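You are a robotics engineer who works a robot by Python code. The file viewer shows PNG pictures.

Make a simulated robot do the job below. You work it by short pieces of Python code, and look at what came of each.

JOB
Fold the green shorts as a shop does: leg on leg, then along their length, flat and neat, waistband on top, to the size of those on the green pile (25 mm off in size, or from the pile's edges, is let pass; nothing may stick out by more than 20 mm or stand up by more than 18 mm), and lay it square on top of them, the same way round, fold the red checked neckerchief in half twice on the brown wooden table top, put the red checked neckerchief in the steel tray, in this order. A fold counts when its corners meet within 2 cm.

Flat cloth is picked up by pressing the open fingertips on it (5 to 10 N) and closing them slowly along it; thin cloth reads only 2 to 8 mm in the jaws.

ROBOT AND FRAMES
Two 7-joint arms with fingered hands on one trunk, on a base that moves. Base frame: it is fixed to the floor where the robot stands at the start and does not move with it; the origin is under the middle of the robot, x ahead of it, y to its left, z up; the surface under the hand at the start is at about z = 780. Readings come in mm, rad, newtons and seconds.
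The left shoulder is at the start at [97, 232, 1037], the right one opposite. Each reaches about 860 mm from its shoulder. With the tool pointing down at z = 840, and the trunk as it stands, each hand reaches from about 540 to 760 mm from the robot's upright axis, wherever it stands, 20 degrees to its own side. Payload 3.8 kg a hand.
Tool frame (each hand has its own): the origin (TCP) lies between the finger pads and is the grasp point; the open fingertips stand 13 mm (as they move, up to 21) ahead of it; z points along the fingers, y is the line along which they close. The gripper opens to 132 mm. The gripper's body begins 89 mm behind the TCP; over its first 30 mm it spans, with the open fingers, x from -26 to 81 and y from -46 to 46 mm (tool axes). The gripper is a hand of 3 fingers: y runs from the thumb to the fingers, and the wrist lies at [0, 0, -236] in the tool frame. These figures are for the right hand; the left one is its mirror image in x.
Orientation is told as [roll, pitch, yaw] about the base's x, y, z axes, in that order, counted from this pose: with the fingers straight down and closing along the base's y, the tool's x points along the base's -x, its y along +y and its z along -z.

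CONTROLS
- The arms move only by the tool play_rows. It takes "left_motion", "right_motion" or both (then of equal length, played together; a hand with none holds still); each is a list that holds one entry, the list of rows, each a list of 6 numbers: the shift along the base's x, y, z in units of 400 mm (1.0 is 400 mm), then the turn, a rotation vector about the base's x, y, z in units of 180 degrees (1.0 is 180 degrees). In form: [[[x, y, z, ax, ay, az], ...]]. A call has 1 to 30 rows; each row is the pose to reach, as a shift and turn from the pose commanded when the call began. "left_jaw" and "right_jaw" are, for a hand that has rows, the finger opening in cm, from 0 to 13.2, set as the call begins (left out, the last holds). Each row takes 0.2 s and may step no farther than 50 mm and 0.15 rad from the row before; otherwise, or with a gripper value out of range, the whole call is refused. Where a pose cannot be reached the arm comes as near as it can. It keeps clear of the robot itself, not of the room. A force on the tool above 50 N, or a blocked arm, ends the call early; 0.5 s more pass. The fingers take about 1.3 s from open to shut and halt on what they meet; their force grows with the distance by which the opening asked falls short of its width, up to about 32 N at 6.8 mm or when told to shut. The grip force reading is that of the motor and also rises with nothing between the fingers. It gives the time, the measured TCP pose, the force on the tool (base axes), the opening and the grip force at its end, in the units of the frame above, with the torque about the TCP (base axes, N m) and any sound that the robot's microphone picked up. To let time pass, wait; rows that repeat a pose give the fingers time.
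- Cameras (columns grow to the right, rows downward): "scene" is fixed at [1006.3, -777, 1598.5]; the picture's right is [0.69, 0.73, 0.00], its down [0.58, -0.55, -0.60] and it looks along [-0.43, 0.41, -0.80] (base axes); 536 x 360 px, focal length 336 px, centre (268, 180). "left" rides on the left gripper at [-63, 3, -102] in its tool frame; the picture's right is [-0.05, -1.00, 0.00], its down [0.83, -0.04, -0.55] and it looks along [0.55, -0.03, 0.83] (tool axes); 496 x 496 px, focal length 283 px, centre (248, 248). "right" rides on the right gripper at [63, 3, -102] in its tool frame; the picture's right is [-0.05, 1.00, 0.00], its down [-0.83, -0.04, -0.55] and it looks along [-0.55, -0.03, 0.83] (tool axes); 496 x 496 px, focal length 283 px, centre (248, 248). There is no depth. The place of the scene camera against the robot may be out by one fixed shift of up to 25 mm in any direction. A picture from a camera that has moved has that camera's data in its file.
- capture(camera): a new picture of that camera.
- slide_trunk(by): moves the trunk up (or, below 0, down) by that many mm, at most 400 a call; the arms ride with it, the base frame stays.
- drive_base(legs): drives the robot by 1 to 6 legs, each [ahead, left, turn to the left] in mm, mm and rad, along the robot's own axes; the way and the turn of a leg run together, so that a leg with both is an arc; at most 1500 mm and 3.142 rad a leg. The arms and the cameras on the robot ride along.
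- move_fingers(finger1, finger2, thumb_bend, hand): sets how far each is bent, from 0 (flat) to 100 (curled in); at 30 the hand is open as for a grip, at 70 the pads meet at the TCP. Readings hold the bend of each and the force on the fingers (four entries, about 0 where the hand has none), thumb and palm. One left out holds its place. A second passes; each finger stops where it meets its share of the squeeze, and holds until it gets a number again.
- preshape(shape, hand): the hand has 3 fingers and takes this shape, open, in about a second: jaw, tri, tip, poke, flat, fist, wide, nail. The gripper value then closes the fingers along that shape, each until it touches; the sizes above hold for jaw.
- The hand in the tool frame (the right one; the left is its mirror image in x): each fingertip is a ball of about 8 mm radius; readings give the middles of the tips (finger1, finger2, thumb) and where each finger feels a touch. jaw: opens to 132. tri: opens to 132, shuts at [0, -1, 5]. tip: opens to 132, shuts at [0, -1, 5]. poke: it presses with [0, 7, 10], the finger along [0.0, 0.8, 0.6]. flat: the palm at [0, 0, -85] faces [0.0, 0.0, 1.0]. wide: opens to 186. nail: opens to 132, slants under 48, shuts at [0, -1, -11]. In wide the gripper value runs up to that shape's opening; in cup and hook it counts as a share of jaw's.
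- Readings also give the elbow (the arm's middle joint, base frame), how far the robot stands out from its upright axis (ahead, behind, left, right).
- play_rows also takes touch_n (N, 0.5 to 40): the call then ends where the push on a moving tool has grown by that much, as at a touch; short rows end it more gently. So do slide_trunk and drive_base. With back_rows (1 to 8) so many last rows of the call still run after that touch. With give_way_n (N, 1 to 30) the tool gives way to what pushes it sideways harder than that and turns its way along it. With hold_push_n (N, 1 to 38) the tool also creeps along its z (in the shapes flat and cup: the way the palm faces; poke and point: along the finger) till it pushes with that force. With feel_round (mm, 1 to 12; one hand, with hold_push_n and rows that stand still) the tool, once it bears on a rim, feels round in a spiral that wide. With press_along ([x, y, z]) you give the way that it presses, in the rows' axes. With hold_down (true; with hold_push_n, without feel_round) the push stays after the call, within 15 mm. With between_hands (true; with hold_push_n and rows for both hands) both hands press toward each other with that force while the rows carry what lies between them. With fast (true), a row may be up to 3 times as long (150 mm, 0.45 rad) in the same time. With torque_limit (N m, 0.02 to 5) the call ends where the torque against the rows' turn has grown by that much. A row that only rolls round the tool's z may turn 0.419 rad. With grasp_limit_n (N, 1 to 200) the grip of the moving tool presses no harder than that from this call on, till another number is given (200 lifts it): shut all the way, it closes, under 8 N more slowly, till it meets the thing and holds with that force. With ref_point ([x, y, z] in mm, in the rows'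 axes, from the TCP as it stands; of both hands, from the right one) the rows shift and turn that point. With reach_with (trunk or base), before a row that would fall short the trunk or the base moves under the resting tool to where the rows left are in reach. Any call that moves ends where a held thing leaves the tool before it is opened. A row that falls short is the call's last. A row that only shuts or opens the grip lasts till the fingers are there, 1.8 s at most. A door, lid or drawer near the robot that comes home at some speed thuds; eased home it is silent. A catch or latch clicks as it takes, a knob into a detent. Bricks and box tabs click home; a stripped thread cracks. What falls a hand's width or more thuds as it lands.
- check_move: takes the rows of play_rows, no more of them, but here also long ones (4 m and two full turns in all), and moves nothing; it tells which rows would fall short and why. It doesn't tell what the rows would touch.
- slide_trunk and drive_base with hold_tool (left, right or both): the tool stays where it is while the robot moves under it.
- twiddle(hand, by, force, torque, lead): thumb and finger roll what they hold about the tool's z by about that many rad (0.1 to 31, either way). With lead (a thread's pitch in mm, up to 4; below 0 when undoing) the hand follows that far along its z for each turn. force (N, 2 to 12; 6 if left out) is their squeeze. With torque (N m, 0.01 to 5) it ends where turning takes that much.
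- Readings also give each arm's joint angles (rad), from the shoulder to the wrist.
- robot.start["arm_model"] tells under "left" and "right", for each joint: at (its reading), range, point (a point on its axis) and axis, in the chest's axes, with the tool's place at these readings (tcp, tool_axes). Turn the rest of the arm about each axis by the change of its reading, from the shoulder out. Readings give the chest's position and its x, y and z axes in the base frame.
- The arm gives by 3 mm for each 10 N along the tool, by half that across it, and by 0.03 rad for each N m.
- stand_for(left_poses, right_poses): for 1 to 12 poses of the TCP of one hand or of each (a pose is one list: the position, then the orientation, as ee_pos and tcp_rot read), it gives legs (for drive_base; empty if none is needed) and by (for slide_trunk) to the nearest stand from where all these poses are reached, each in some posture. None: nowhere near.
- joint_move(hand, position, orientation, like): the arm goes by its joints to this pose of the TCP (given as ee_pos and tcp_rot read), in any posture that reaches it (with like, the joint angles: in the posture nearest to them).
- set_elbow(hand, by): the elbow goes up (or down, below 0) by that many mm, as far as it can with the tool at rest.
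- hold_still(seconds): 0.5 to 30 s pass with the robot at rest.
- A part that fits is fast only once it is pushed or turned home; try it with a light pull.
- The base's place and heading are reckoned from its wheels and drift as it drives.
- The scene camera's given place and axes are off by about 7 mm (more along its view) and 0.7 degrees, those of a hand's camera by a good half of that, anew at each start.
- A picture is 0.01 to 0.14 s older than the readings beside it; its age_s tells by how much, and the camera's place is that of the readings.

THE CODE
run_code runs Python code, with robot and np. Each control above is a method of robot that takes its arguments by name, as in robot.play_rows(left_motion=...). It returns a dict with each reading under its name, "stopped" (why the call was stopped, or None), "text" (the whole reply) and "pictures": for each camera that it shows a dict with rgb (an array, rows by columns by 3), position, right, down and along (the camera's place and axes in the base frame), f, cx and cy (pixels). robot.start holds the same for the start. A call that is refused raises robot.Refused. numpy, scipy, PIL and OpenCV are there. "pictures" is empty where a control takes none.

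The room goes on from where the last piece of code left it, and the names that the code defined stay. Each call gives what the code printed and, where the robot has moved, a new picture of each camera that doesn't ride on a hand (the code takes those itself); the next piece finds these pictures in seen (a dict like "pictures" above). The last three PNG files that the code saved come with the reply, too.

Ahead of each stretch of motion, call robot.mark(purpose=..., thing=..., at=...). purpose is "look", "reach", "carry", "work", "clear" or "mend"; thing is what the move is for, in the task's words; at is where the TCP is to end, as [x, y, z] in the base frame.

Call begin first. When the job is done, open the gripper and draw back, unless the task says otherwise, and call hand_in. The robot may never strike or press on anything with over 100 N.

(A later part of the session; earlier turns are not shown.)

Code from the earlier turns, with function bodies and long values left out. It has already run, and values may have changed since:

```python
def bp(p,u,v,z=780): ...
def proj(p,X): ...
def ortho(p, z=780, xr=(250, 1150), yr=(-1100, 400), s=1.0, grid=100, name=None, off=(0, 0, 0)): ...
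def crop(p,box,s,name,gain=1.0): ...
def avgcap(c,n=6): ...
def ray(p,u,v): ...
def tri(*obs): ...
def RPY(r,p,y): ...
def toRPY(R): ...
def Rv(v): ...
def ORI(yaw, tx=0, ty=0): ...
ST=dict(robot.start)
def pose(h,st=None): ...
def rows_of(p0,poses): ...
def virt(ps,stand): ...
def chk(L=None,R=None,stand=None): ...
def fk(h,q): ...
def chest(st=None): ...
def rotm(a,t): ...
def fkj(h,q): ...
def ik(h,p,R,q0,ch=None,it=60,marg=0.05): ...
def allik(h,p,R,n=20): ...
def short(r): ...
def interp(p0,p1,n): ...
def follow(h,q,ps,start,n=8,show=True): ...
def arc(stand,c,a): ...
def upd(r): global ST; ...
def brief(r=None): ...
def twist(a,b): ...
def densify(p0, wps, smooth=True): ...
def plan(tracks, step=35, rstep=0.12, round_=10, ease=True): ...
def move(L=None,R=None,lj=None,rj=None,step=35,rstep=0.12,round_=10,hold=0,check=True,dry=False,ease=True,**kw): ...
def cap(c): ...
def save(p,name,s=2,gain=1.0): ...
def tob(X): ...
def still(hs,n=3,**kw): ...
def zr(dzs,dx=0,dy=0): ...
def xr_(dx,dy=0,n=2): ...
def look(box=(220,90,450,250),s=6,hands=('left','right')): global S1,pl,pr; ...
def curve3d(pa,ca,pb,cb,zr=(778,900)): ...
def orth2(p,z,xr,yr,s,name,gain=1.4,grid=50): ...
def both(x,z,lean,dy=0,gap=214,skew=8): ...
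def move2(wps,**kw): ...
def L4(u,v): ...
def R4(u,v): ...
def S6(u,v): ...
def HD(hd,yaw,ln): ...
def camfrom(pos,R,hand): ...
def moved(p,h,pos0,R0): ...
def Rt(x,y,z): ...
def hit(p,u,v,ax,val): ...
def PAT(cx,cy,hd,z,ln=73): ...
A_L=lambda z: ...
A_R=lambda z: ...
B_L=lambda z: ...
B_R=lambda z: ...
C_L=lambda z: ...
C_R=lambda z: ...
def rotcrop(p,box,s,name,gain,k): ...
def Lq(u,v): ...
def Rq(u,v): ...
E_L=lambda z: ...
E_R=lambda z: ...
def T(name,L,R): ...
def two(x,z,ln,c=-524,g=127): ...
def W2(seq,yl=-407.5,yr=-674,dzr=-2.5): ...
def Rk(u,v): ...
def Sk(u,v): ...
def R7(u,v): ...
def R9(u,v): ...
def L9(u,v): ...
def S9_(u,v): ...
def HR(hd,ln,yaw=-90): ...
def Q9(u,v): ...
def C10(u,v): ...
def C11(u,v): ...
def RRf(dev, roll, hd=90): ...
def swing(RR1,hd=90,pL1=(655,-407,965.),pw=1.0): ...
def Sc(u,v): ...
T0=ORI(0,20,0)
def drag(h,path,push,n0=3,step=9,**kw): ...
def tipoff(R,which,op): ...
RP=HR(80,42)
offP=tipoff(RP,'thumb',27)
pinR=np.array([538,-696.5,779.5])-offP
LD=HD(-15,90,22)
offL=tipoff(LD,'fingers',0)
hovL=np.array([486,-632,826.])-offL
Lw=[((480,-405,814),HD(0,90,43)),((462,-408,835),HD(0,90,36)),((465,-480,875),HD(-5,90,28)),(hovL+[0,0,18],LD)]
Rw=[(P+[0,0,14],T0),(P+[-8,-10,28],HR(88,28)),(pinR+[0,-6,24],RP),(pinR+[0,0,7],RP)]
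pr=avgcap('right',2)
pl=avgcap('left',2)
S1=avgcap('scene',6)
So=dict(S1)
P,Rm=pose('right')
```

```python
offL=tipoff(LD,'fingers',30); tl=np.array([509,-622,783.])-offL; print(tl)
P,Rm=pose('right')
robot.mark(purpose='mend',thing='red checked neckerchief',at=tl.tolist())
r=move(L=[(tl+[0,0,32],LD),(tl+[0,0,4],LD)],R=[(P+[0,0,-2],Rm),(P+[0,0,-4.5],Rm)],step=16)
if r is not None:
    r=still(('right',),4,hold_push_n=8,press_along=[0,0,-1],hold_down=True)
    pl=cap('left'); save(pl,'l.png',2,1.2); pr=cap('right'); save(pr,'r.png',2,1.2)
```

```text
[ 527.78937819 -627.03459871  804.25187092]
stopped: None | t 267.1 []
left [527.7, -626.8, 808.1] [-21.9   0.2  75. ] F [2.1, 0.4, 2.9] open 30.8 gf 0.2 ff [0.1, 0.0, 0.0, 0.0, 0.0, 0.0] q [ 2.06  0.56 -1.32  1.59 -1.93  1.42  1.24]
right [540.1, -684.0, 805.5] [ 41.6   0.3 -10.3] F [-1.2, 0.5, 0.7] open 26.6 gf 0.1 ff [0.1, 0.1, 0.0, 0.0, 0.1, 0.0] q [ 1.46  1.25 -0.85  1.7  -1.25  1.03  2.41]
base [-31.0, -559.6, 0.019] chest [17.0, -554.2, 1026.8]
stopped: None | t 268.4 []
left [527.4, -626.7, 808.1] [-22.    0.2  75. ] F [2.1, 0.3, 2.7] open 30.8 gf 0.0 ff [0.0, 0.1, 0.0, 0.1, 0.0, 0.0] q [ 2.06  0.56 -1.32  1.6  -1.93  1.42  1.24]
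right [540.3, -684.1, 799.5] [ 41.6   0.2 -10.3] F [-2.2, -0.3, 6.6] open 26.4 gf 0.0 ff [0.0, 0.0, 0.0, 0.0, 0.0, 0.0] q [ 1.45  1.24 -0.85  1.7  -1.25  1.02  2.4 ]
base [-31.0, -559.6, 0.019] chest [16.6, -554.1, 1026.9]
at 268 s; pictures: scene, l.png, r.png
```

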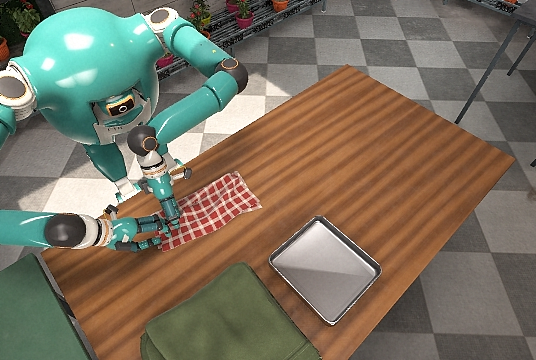

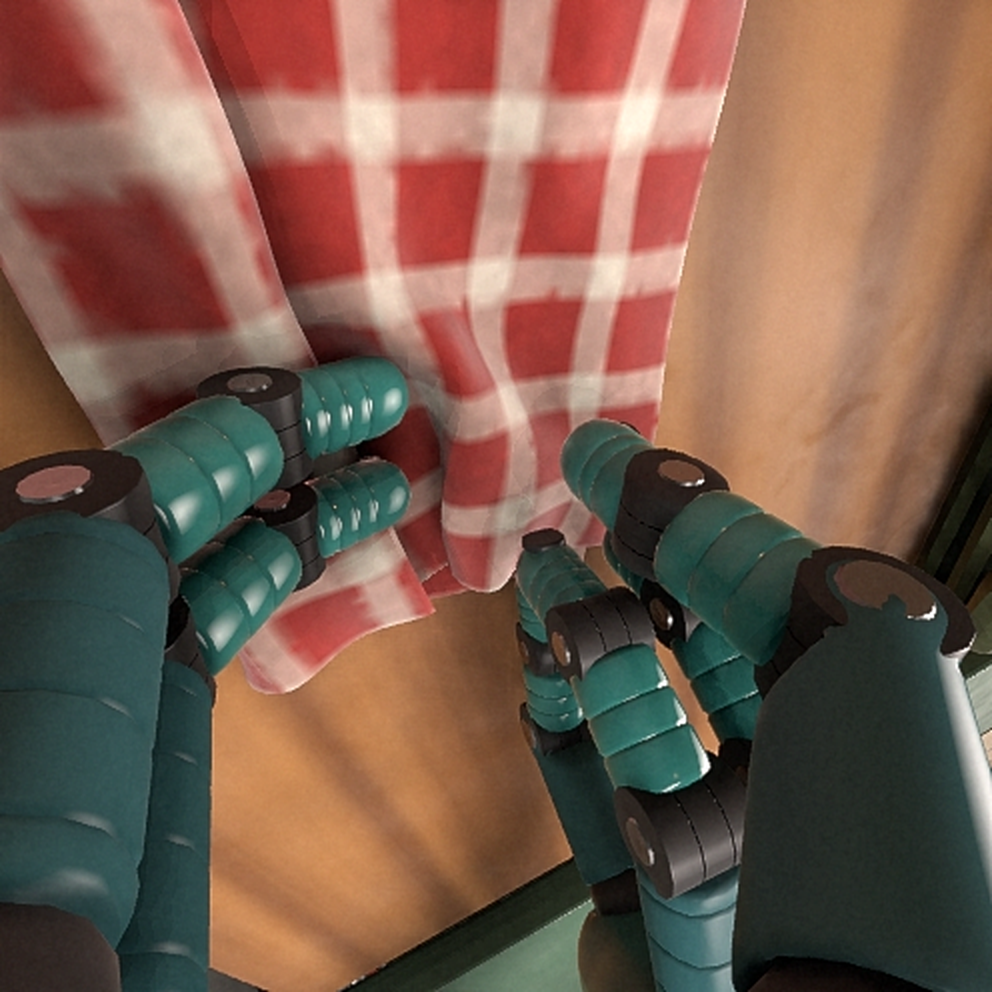

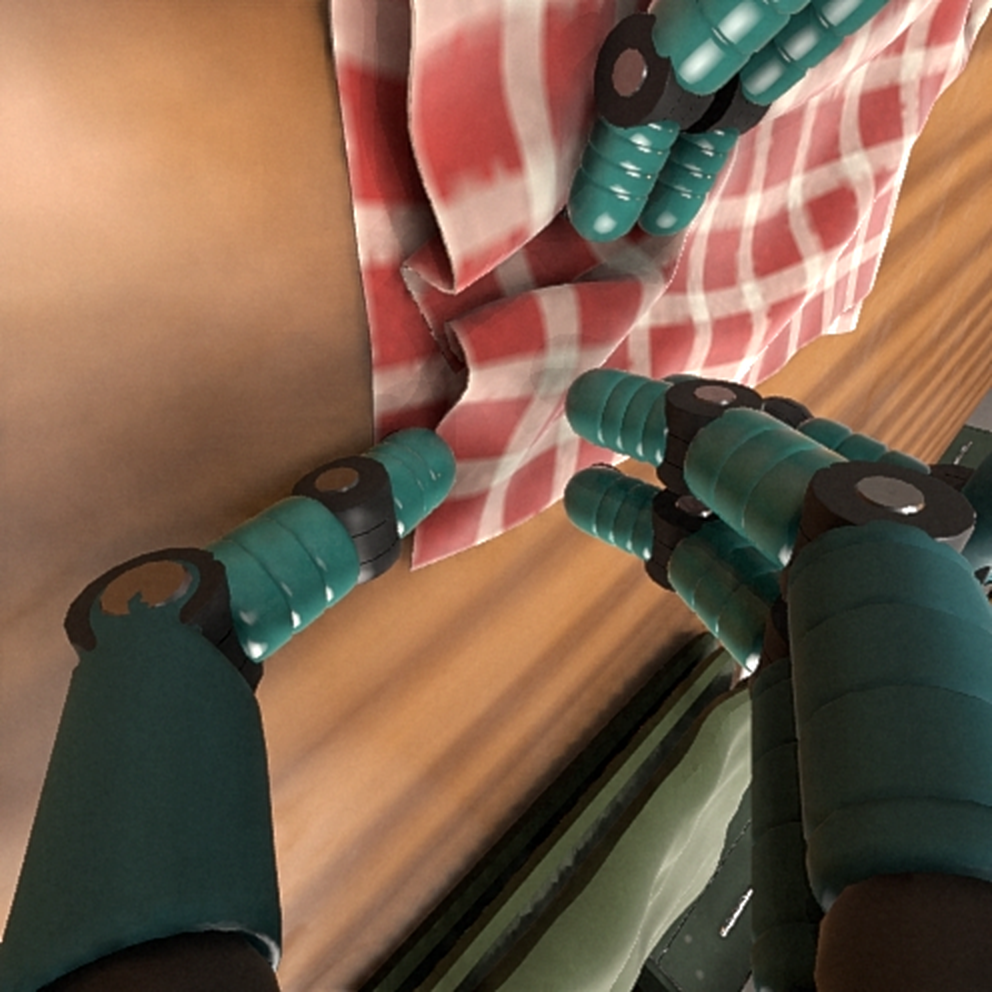

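```python
P,Rm=pose('left')
r=move(L=[(P+[0,0,-3.8],Rm),(P+[-24,3,-3.8],Rm)],step=7,round_=3)
pl=cap('left'); save(pl,'l.png',2,1.2); pr=cap('right'); save(pr,'r.png',2,1.2)
S1=avgcap('scene',6); So=dict(S1); So['position']=np.array(S1['position'])+np.array([18,14,0]); orth2(So,783,(430,680),(-740,-350),3,'o1.png',1.1)
```

```text
stopped: None | t 270.0 []
left [504.0, -623.0, 804.8] [-22.    0.2  75.1] F [2.3, 0.5, 2.7] open 30.8 gf 0.0 ff [0.0, 0.0, 0.1, 0.0, 0.0, 0.0] q [ 2.05  0.57 -1.32  1.7  -1.95  1.44  1.32]
right [540.5, -682.6, 802.4] [ 41.8   0.1 -10.3] F [-2.0, 1.6, 9.4] open 27.3 gf 0.0 ff [0.0, 0.1, 0.0, 0.0, 0.1, 0.0] q [ 1.45  1.24 -0.85  1.7  -1.25  1.02  2.41]
base [-30.9, -559.6, 0.019] chest [16.5, -553.9, 1026.8]
at 270 s; pictures: scene, l.png, r.png, o1.png
```

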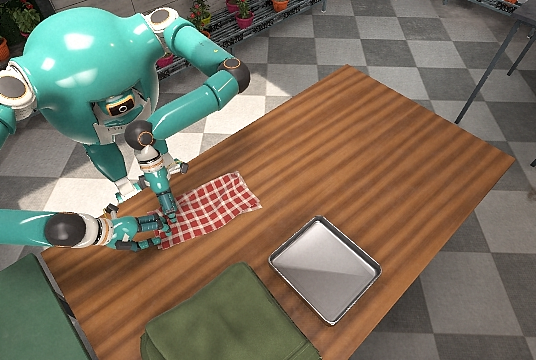

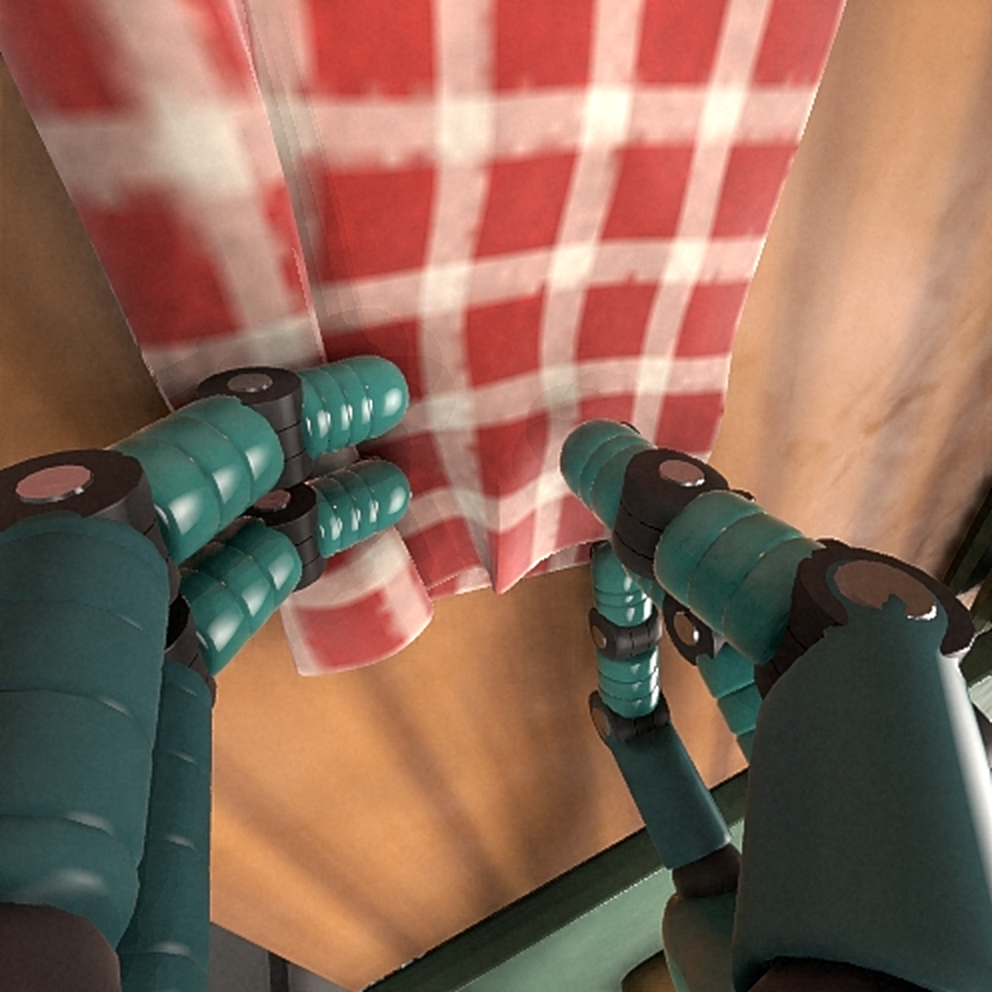

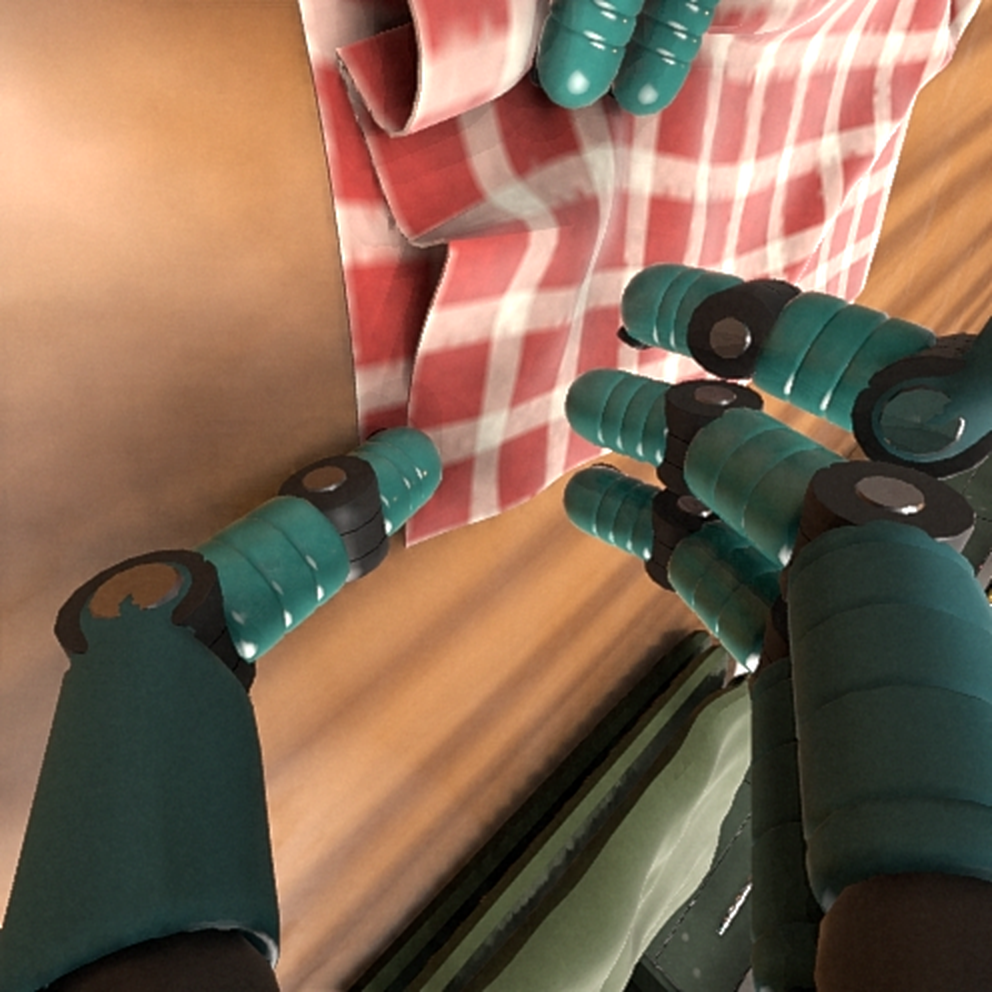

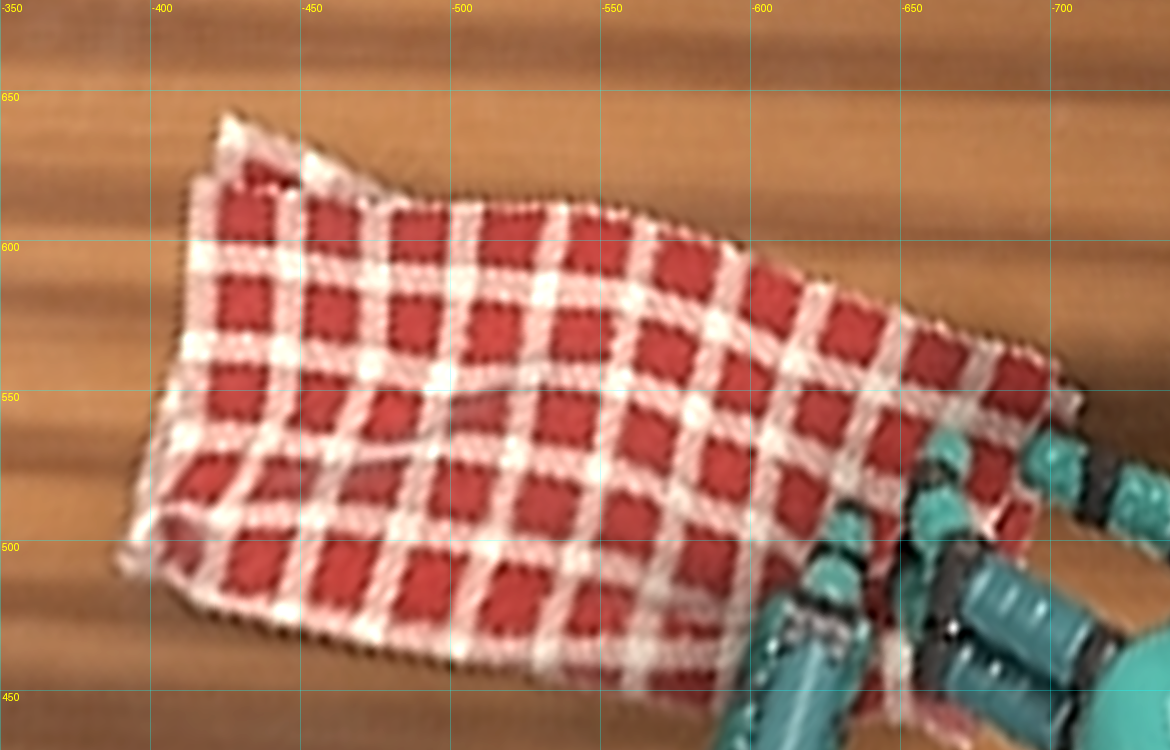

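```python
P,Rm=pose('left')
r=move(L=[(P+[-17,1,0],Rm)],step=7)
pl=cap('left'); save(pl,'l.png',2,1.2); pr=cap('right'); save(pr,'r.png',2,1.2)
S1=avgcap('scene',6); So=dict(S1); So['position']=np.array(S1['position'])+np.array([18,14,0]); orth2(So,783,(400,680),(-740,-350),3,'o1.png',1.1)
```

```text
stopped: None | t 271.1 []
left [486.5, -622.1, 805.0] [-22.    0.2  75.1] F [2.2, 0.5, 2.8] open 30.8 gf 0.1 ff [0.0, 0.0, 0.0, 0.0, 0.1, 0.0] q [ 2.05  0.58 -1.32  1.76 -1.95  1.47  1.38]
right [541.0, -682.4, 803.5] [ 41.8   0.1 -10.3] F [-1.8, 2.3, 8.2] open 26.4 gf 0.0 ff [0.1, 0.1, 0.0, 0.0, 0.0, 0.1] q [ 1.45  1.24 -0.85  1.7  -1.25  1.03  2.4 ]
base [-31.0, -559.6, 0.019] chest [16.5, -553.9, 1026.8]
at 271 s; pictures: scene, l.png, r.png, o1.png
```

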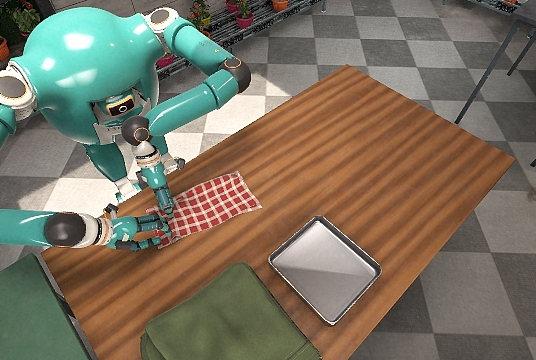

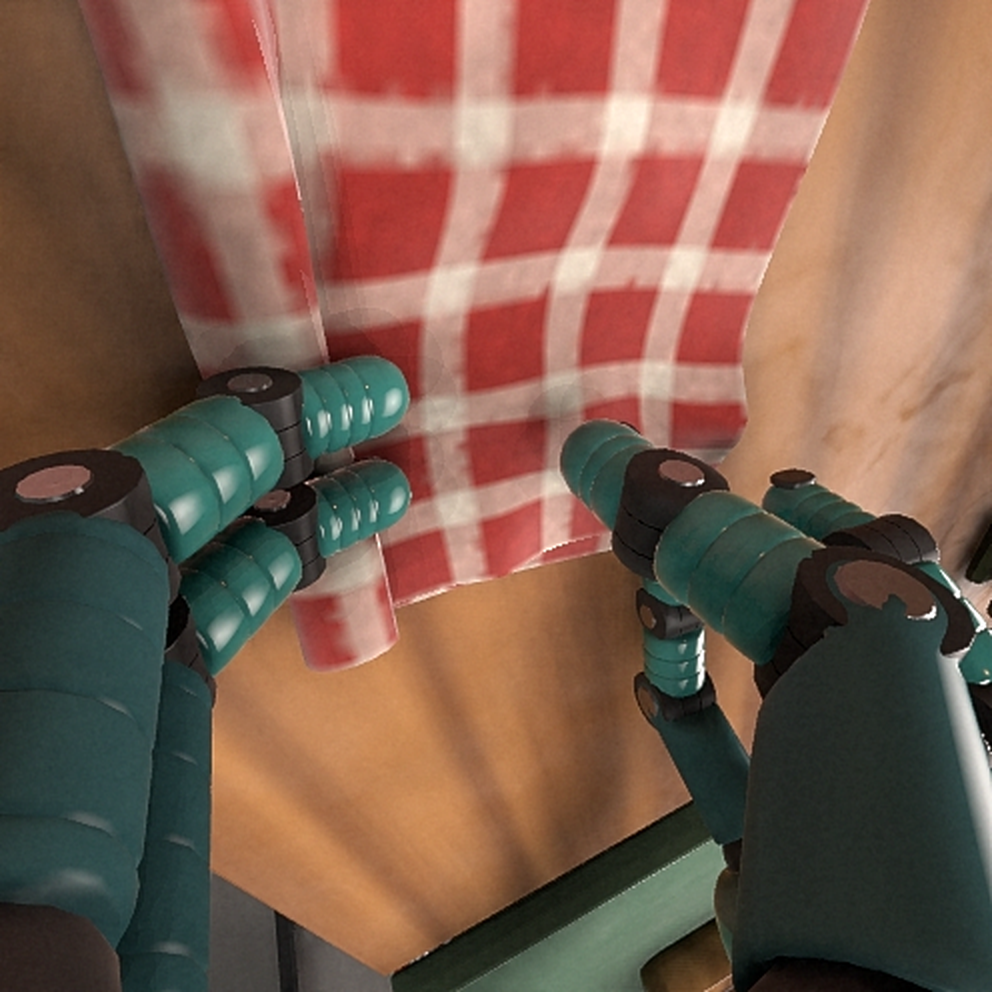

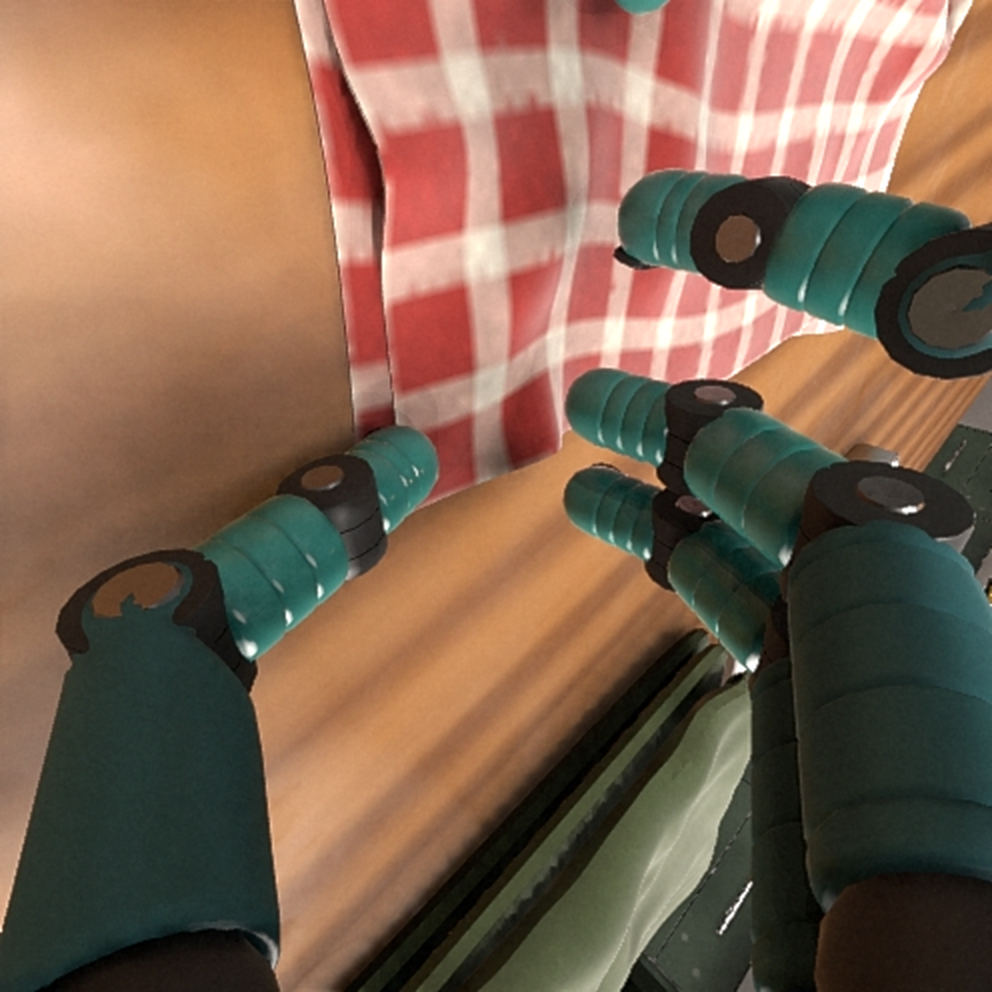

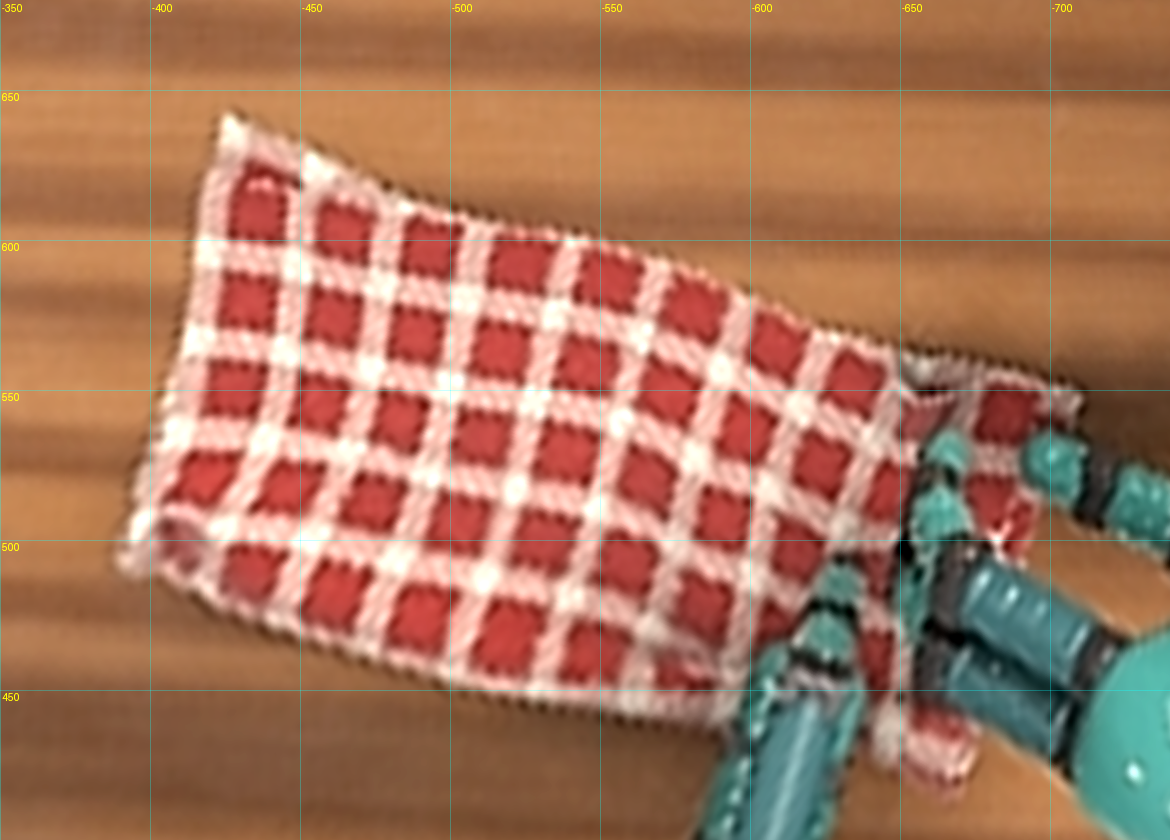

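```python
P,Rm=pose('left'); tip=P+tipoff(Rm,'fingers',30)+[0,0,-0.7]; print(tip)
def Lt(hd,ln,t): 
    R_=HD(hd,90,ln); return (np.array(t)-tipoff(R_,'fingers',30),R_)
Lw=[Lt(-14,32,tip),Lt(-13,42,tip),Lt(-12,52,tip+[0,0,0.5])]
robot.mark(purpose='work',thing='red checked neckerchief',at=Lw[-1][0].tolist())
r=move(L=Lw,rstep=0.09,round_=2)
if r is not None:
    print(ST['left_fingertips'])
    pl=cap('left'); save(pl,'l.png',2,1.2); pr=cap('right'); save(pr,'r.png',2,1.2)
    S1=avgcap('scene',6); crop(S1,(110,150,280,270),6,'s.png',1.0)
```

```text
[ 467.68731066 -617.15437208  783.04769891]
stopped: None | t 273.1 []
left [477.8, -619.8, 812.4] [-51.7   0.   78. ] F [1.5, 1.3, 2.8] open 30.8 gf 0.0 ff [0.0, 0.0, 0.0, 0.1, 0.0, 0.1] q [ 2.02  0.57 -1.51  2.1  -2.59  1.61  1.82]
right [540.5, -683.4, 801.8] [ 41.7   0.  -10.3] F [-0.7, 1.1, 7.1] open 27.3 gf 0.1 ff [0.1, 0.0, 0.0, 0.1, 0.0, 0.0] q [ 1.45  1.24 -0.85  1.7  -1.25  1.02  2.4 ]
base [-31.0, -559.6, 0.019] chest [16.5, -554.3, 1026.6]
[[-11.3, 23.1, 4.7], [11.3, 22.6, 4.6], [-0.5, -24.0, 3.6]]
at 273 s; pictures: scene, l.png, r.png, s.png
```

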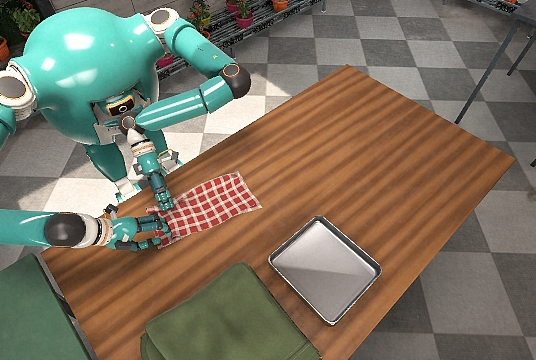

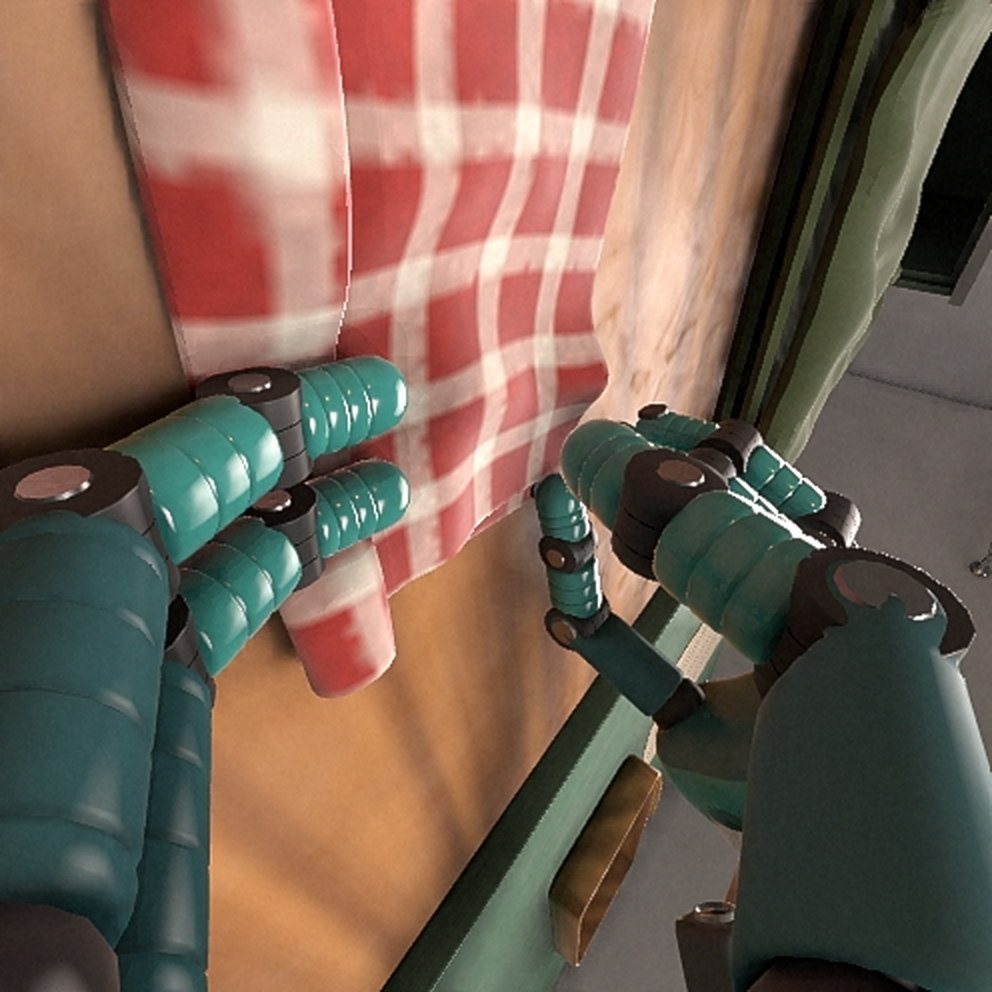

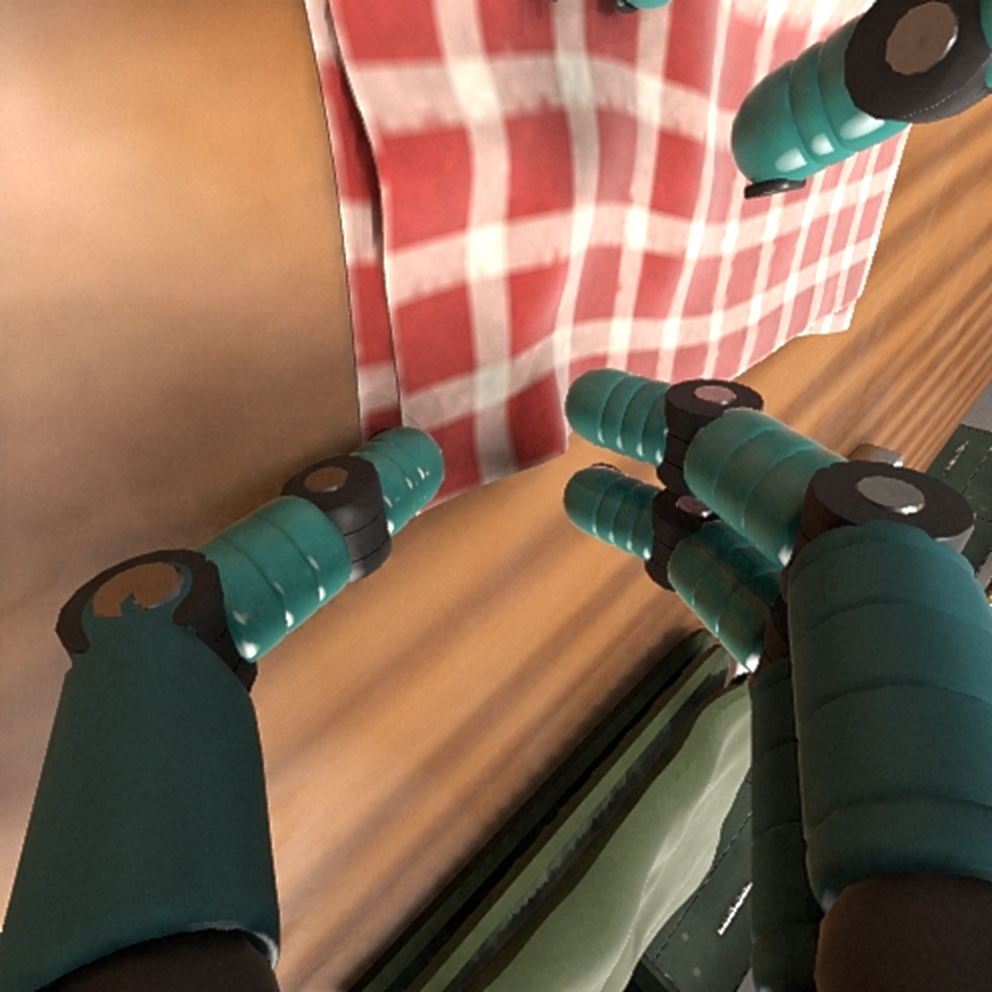

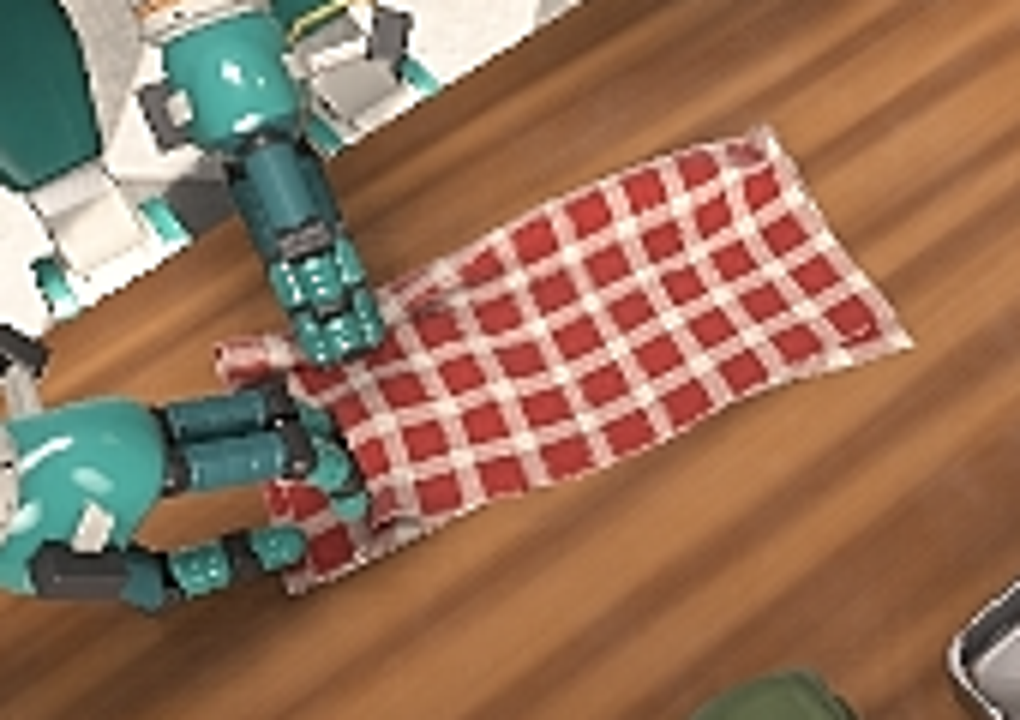

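```python
P,Rm=pose('right')
robot.mark(purpose='work',thing='red checked neckerchief',at=[415,-635,812])
r=move(R=[(P+[0,-3,18],Rm),(P+[-2,8,22],Rm),(P+[-3,17,16],Rm),(P+[-3,17,6],Rm)],step=12,round_=4)
r=still(('right',),4,hold_push_n=8,press_along=[0,0,-1],hold_down=True)
pr=cap('right'); orth2(pr,781,(470,600),(-730,-600),7,'o2.png',1.1,grid=10)
S1=avgcap('scene',6); crop(S1,(110,150,280,270),6,'s.png',1.0)
```

```text
stopped: None | t 274.7 []
left [478.0, -620.1, 812.4] [-51.7   0.   78. ] F [1.6, 1.7, 2.9] open 30.8 gf 0.0 ff [0.1, 0.0, 0.0, 0.1, 0.0, 0.0] q [ 2.02  0.57 -1.51  2.1  -2.59  1.61  1.82]
right [537.0, -666.9, 803.7] [ 41.6   0.3 -10.3] F [-1.2, 0.4, 1.4] open 27.1 gf 0.1 ff [0.0, 0.1, 0.0, 0.1, 0.0, 0.0] q [ 1.47  1.22 -0.87  1.72 -1.29  1.02  2.46]
base [-31.0, -559.6, 0.019] chest [16.8, -554.4, 1026.5]
stopped: None | t 276.0 []
left [477.7, -620.1, 812.4] [-51.7   0.   78. ] F [1.3, 1.5, 2.9] open 30.8 gf 0.1 ff [0.0, 0.1, 0.1, 0.1, 0.1, 0.1] q [ 2.02  0.57 -1.51  2.1  -2.59  1.61  1.82]
right [537.0, -667.6, 800.4] [ 41.6   0.2 -10.3] F [-1.9, -0.5, 6.4] open 25.7 gf 0.1 ff [0.1, 0.1, 0.0, 0.0, 0.0, 0.0] q [ 1.47  1.22 -0.87  1.72 -1.29  1.01  2.46]
base [-31.0, -559.6, 0.019] chest [16.5, -554.4, 1026.6]
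at 276 s; pictures: scene, o2.png, s.png
```

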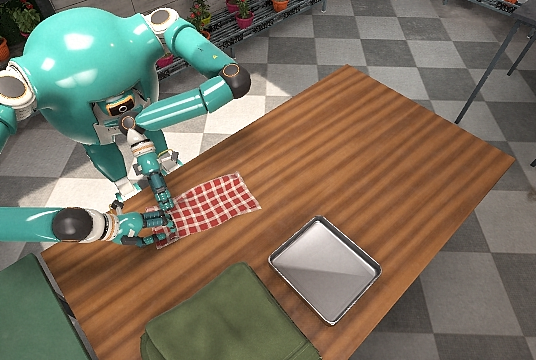

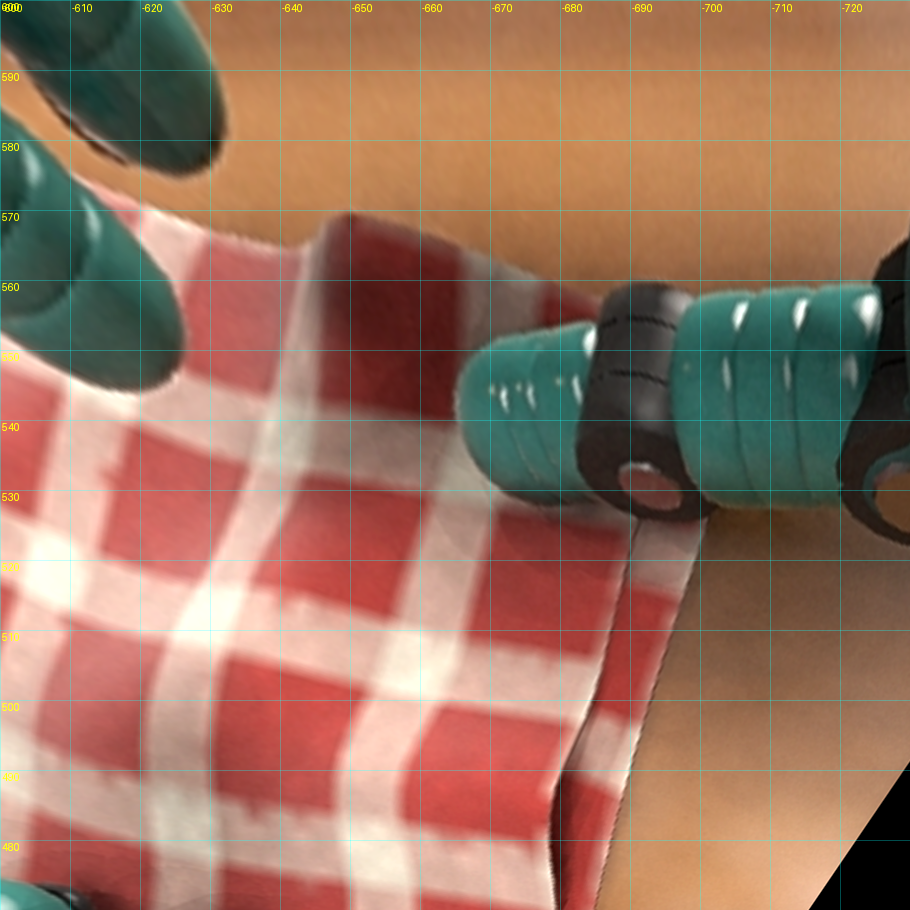

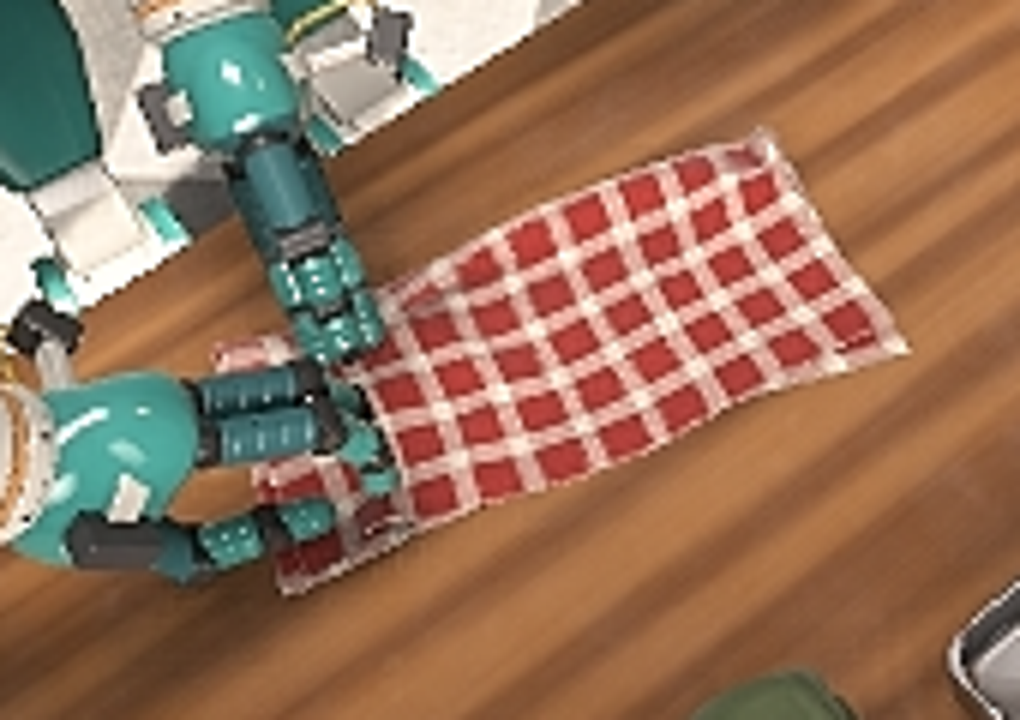

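```python
Lw=[Lt(-12,48,tip+[-25,-2,0]),Lt(-12,42,tip+[-50,-4,0])]
r=move(L=Lw,step=9,round_=2)
if r is not None:
    pl=cap('left'); save(pl,'l.png',2,1.2)
    S1=avgcap('scene',6); crop(S1,(110,150,280,270),6,'s.png',1.0)
```

```text
stopped: None | t 277.8 []
left [430.8, -623.0, 810.6] [-42.5   0.   77.8] F [1.8, 1.1, 2.9] open 30.8 gf 0.1 ff [0.0, 0.0, 0.0, 0.0, 0.1, 0.0] q [ 2.03  0.54 -1.44  2.15 -2.39  1.67  1.83]
right [537.5, -665.9, 803.1] [ 41.7   0.1 -10.3] F [-1.7, 1.3, 9.1] open 26.2 gf 0.1 ff [0.0, 0.0, 0.0, 0.1, 0.0, 0.0] q [ 1.47  1.22 -0.87  1.72 -1.29  1.01  2.46]
base [-31.0, -559.6, 0.019] chest [16.6, -554.1, 1026.1]
at 278 s; pictures: scene, l.png, s.png
```

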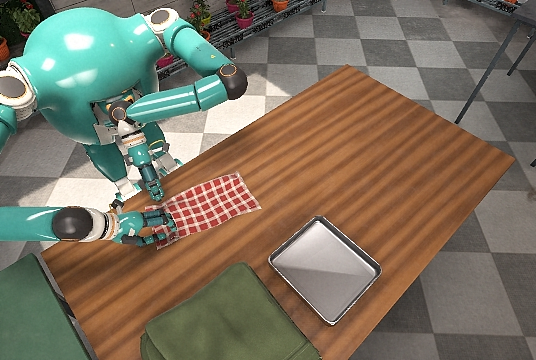

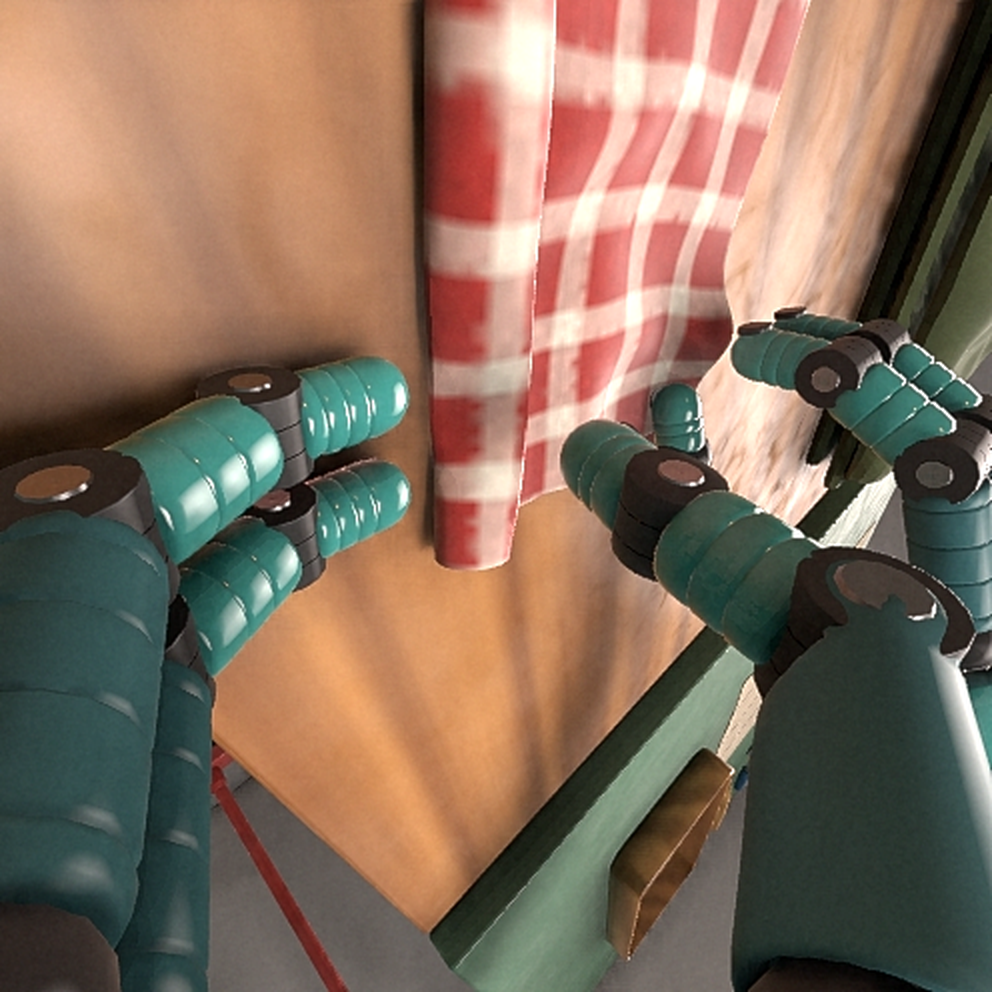

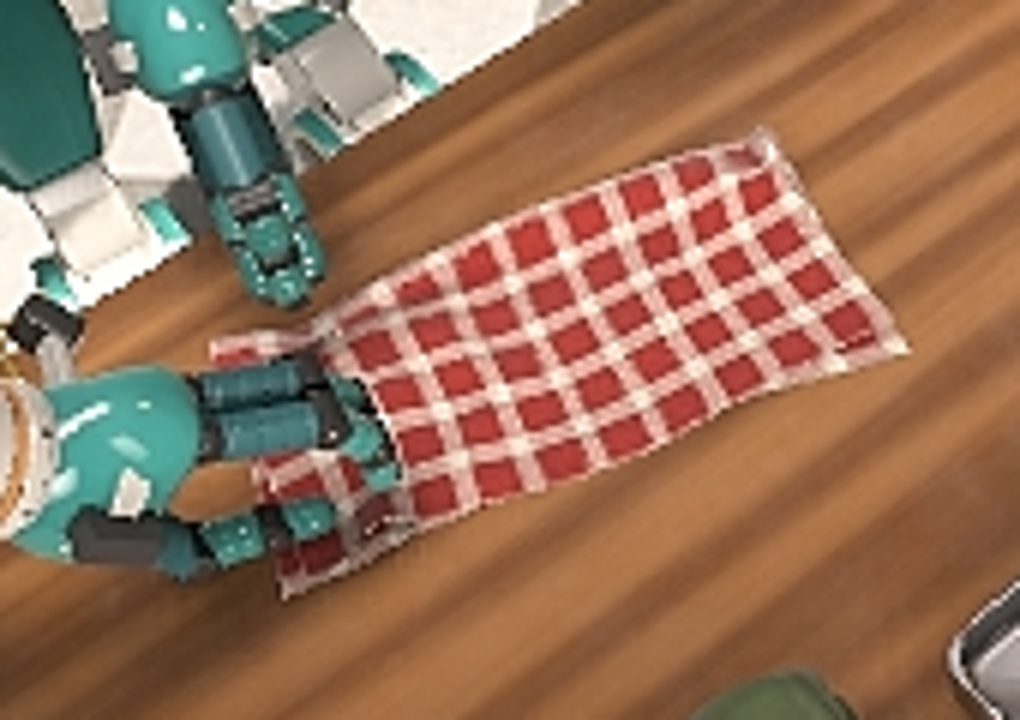

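```python
t2=np.array([452,-634,783.])
Lw=[Lt(-12,44,[416,-622,812]),Lt(-11,52,[462,-633,818]),Lt(-10,58,[463,-635,800]),Lt(-10,58,t2+[0,0,4])]
robot.mark(purpose='work',thing='red checked neckerchief',at=Lw[-1][0].tolist())
r=move(L=Lw,step=18,round_=6)
if r is not None:
    r=still(('left',),9,hold_push_n=15,press_along=[0,0,-1]); print(ST['left_moment'],ST['left_fingertips'])
    pl=cap('left'); save(pl,'l.png',2,1.2)
    S1=avgcap('scene',6); crop(S1,(110,150,280,270),6,'s.png',1.0)
```

```text
stopped: None | t 279.7 []
left [460.2, -636.2, 817.3] [-57.8   0.   79.9] F [2.2, 1.9, 3.7] open 30.6 gf 0.1 ff [0.0, 0.0, 0.1, 0.0, 0.0, 0.0] q [ 2.13  0.46 -1.64  2.11 -2.63  1.7   2.02]
right [537.2, -666.3, 802.8] [ 41.7   0.  -10.3] F [-0.8, 1.5, 6.9] open 28.2 gf 0.1 ff [0.1, 0.1, 0.0, 0.0, 0.0, 0.0] q [ 1.47  1.22 -0.87  1.73 -1.29  1.01  2.46]
base [-31.0, -559.6, 0.019] chest [16.9, -554.4, 1025.4]
stopped: None | t 282.1 []
left [459.7, -636.2, 813.1] [-57.5   0.   79.9] F [1.4, 3.5, 16.6] open 29.7 gf 0.0 ff [8.0, 5.7, 0.1, 0.0, 0.1, 0.0] q [ 2.12  0.46 -1.65  2.1  -2.64  1.7   2.02]
right [537.4, -666.9, 802.6] [ 41.6   0.  -10.3] F [-1.0, -0.4, 7.8] open 26.2 gf 0.0 ff [0.0, 0.0, 0.0, 0.1, 0.0, 0.0] q [ 1.47  1.22 -0.87  1.72 -1.29  1.01  2.46]
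base [-30.9, -559.6, 0.019] chest [15.9, -553.9, 1025.6]
[0.1, 0.87, -0.31] [[-12.9, 21.9, 5.1], [11.5, 21.5, 5.3], [-0.5, -24.0, 3.6]]
at 282 s; pictures: scene, l.png, s.png
```

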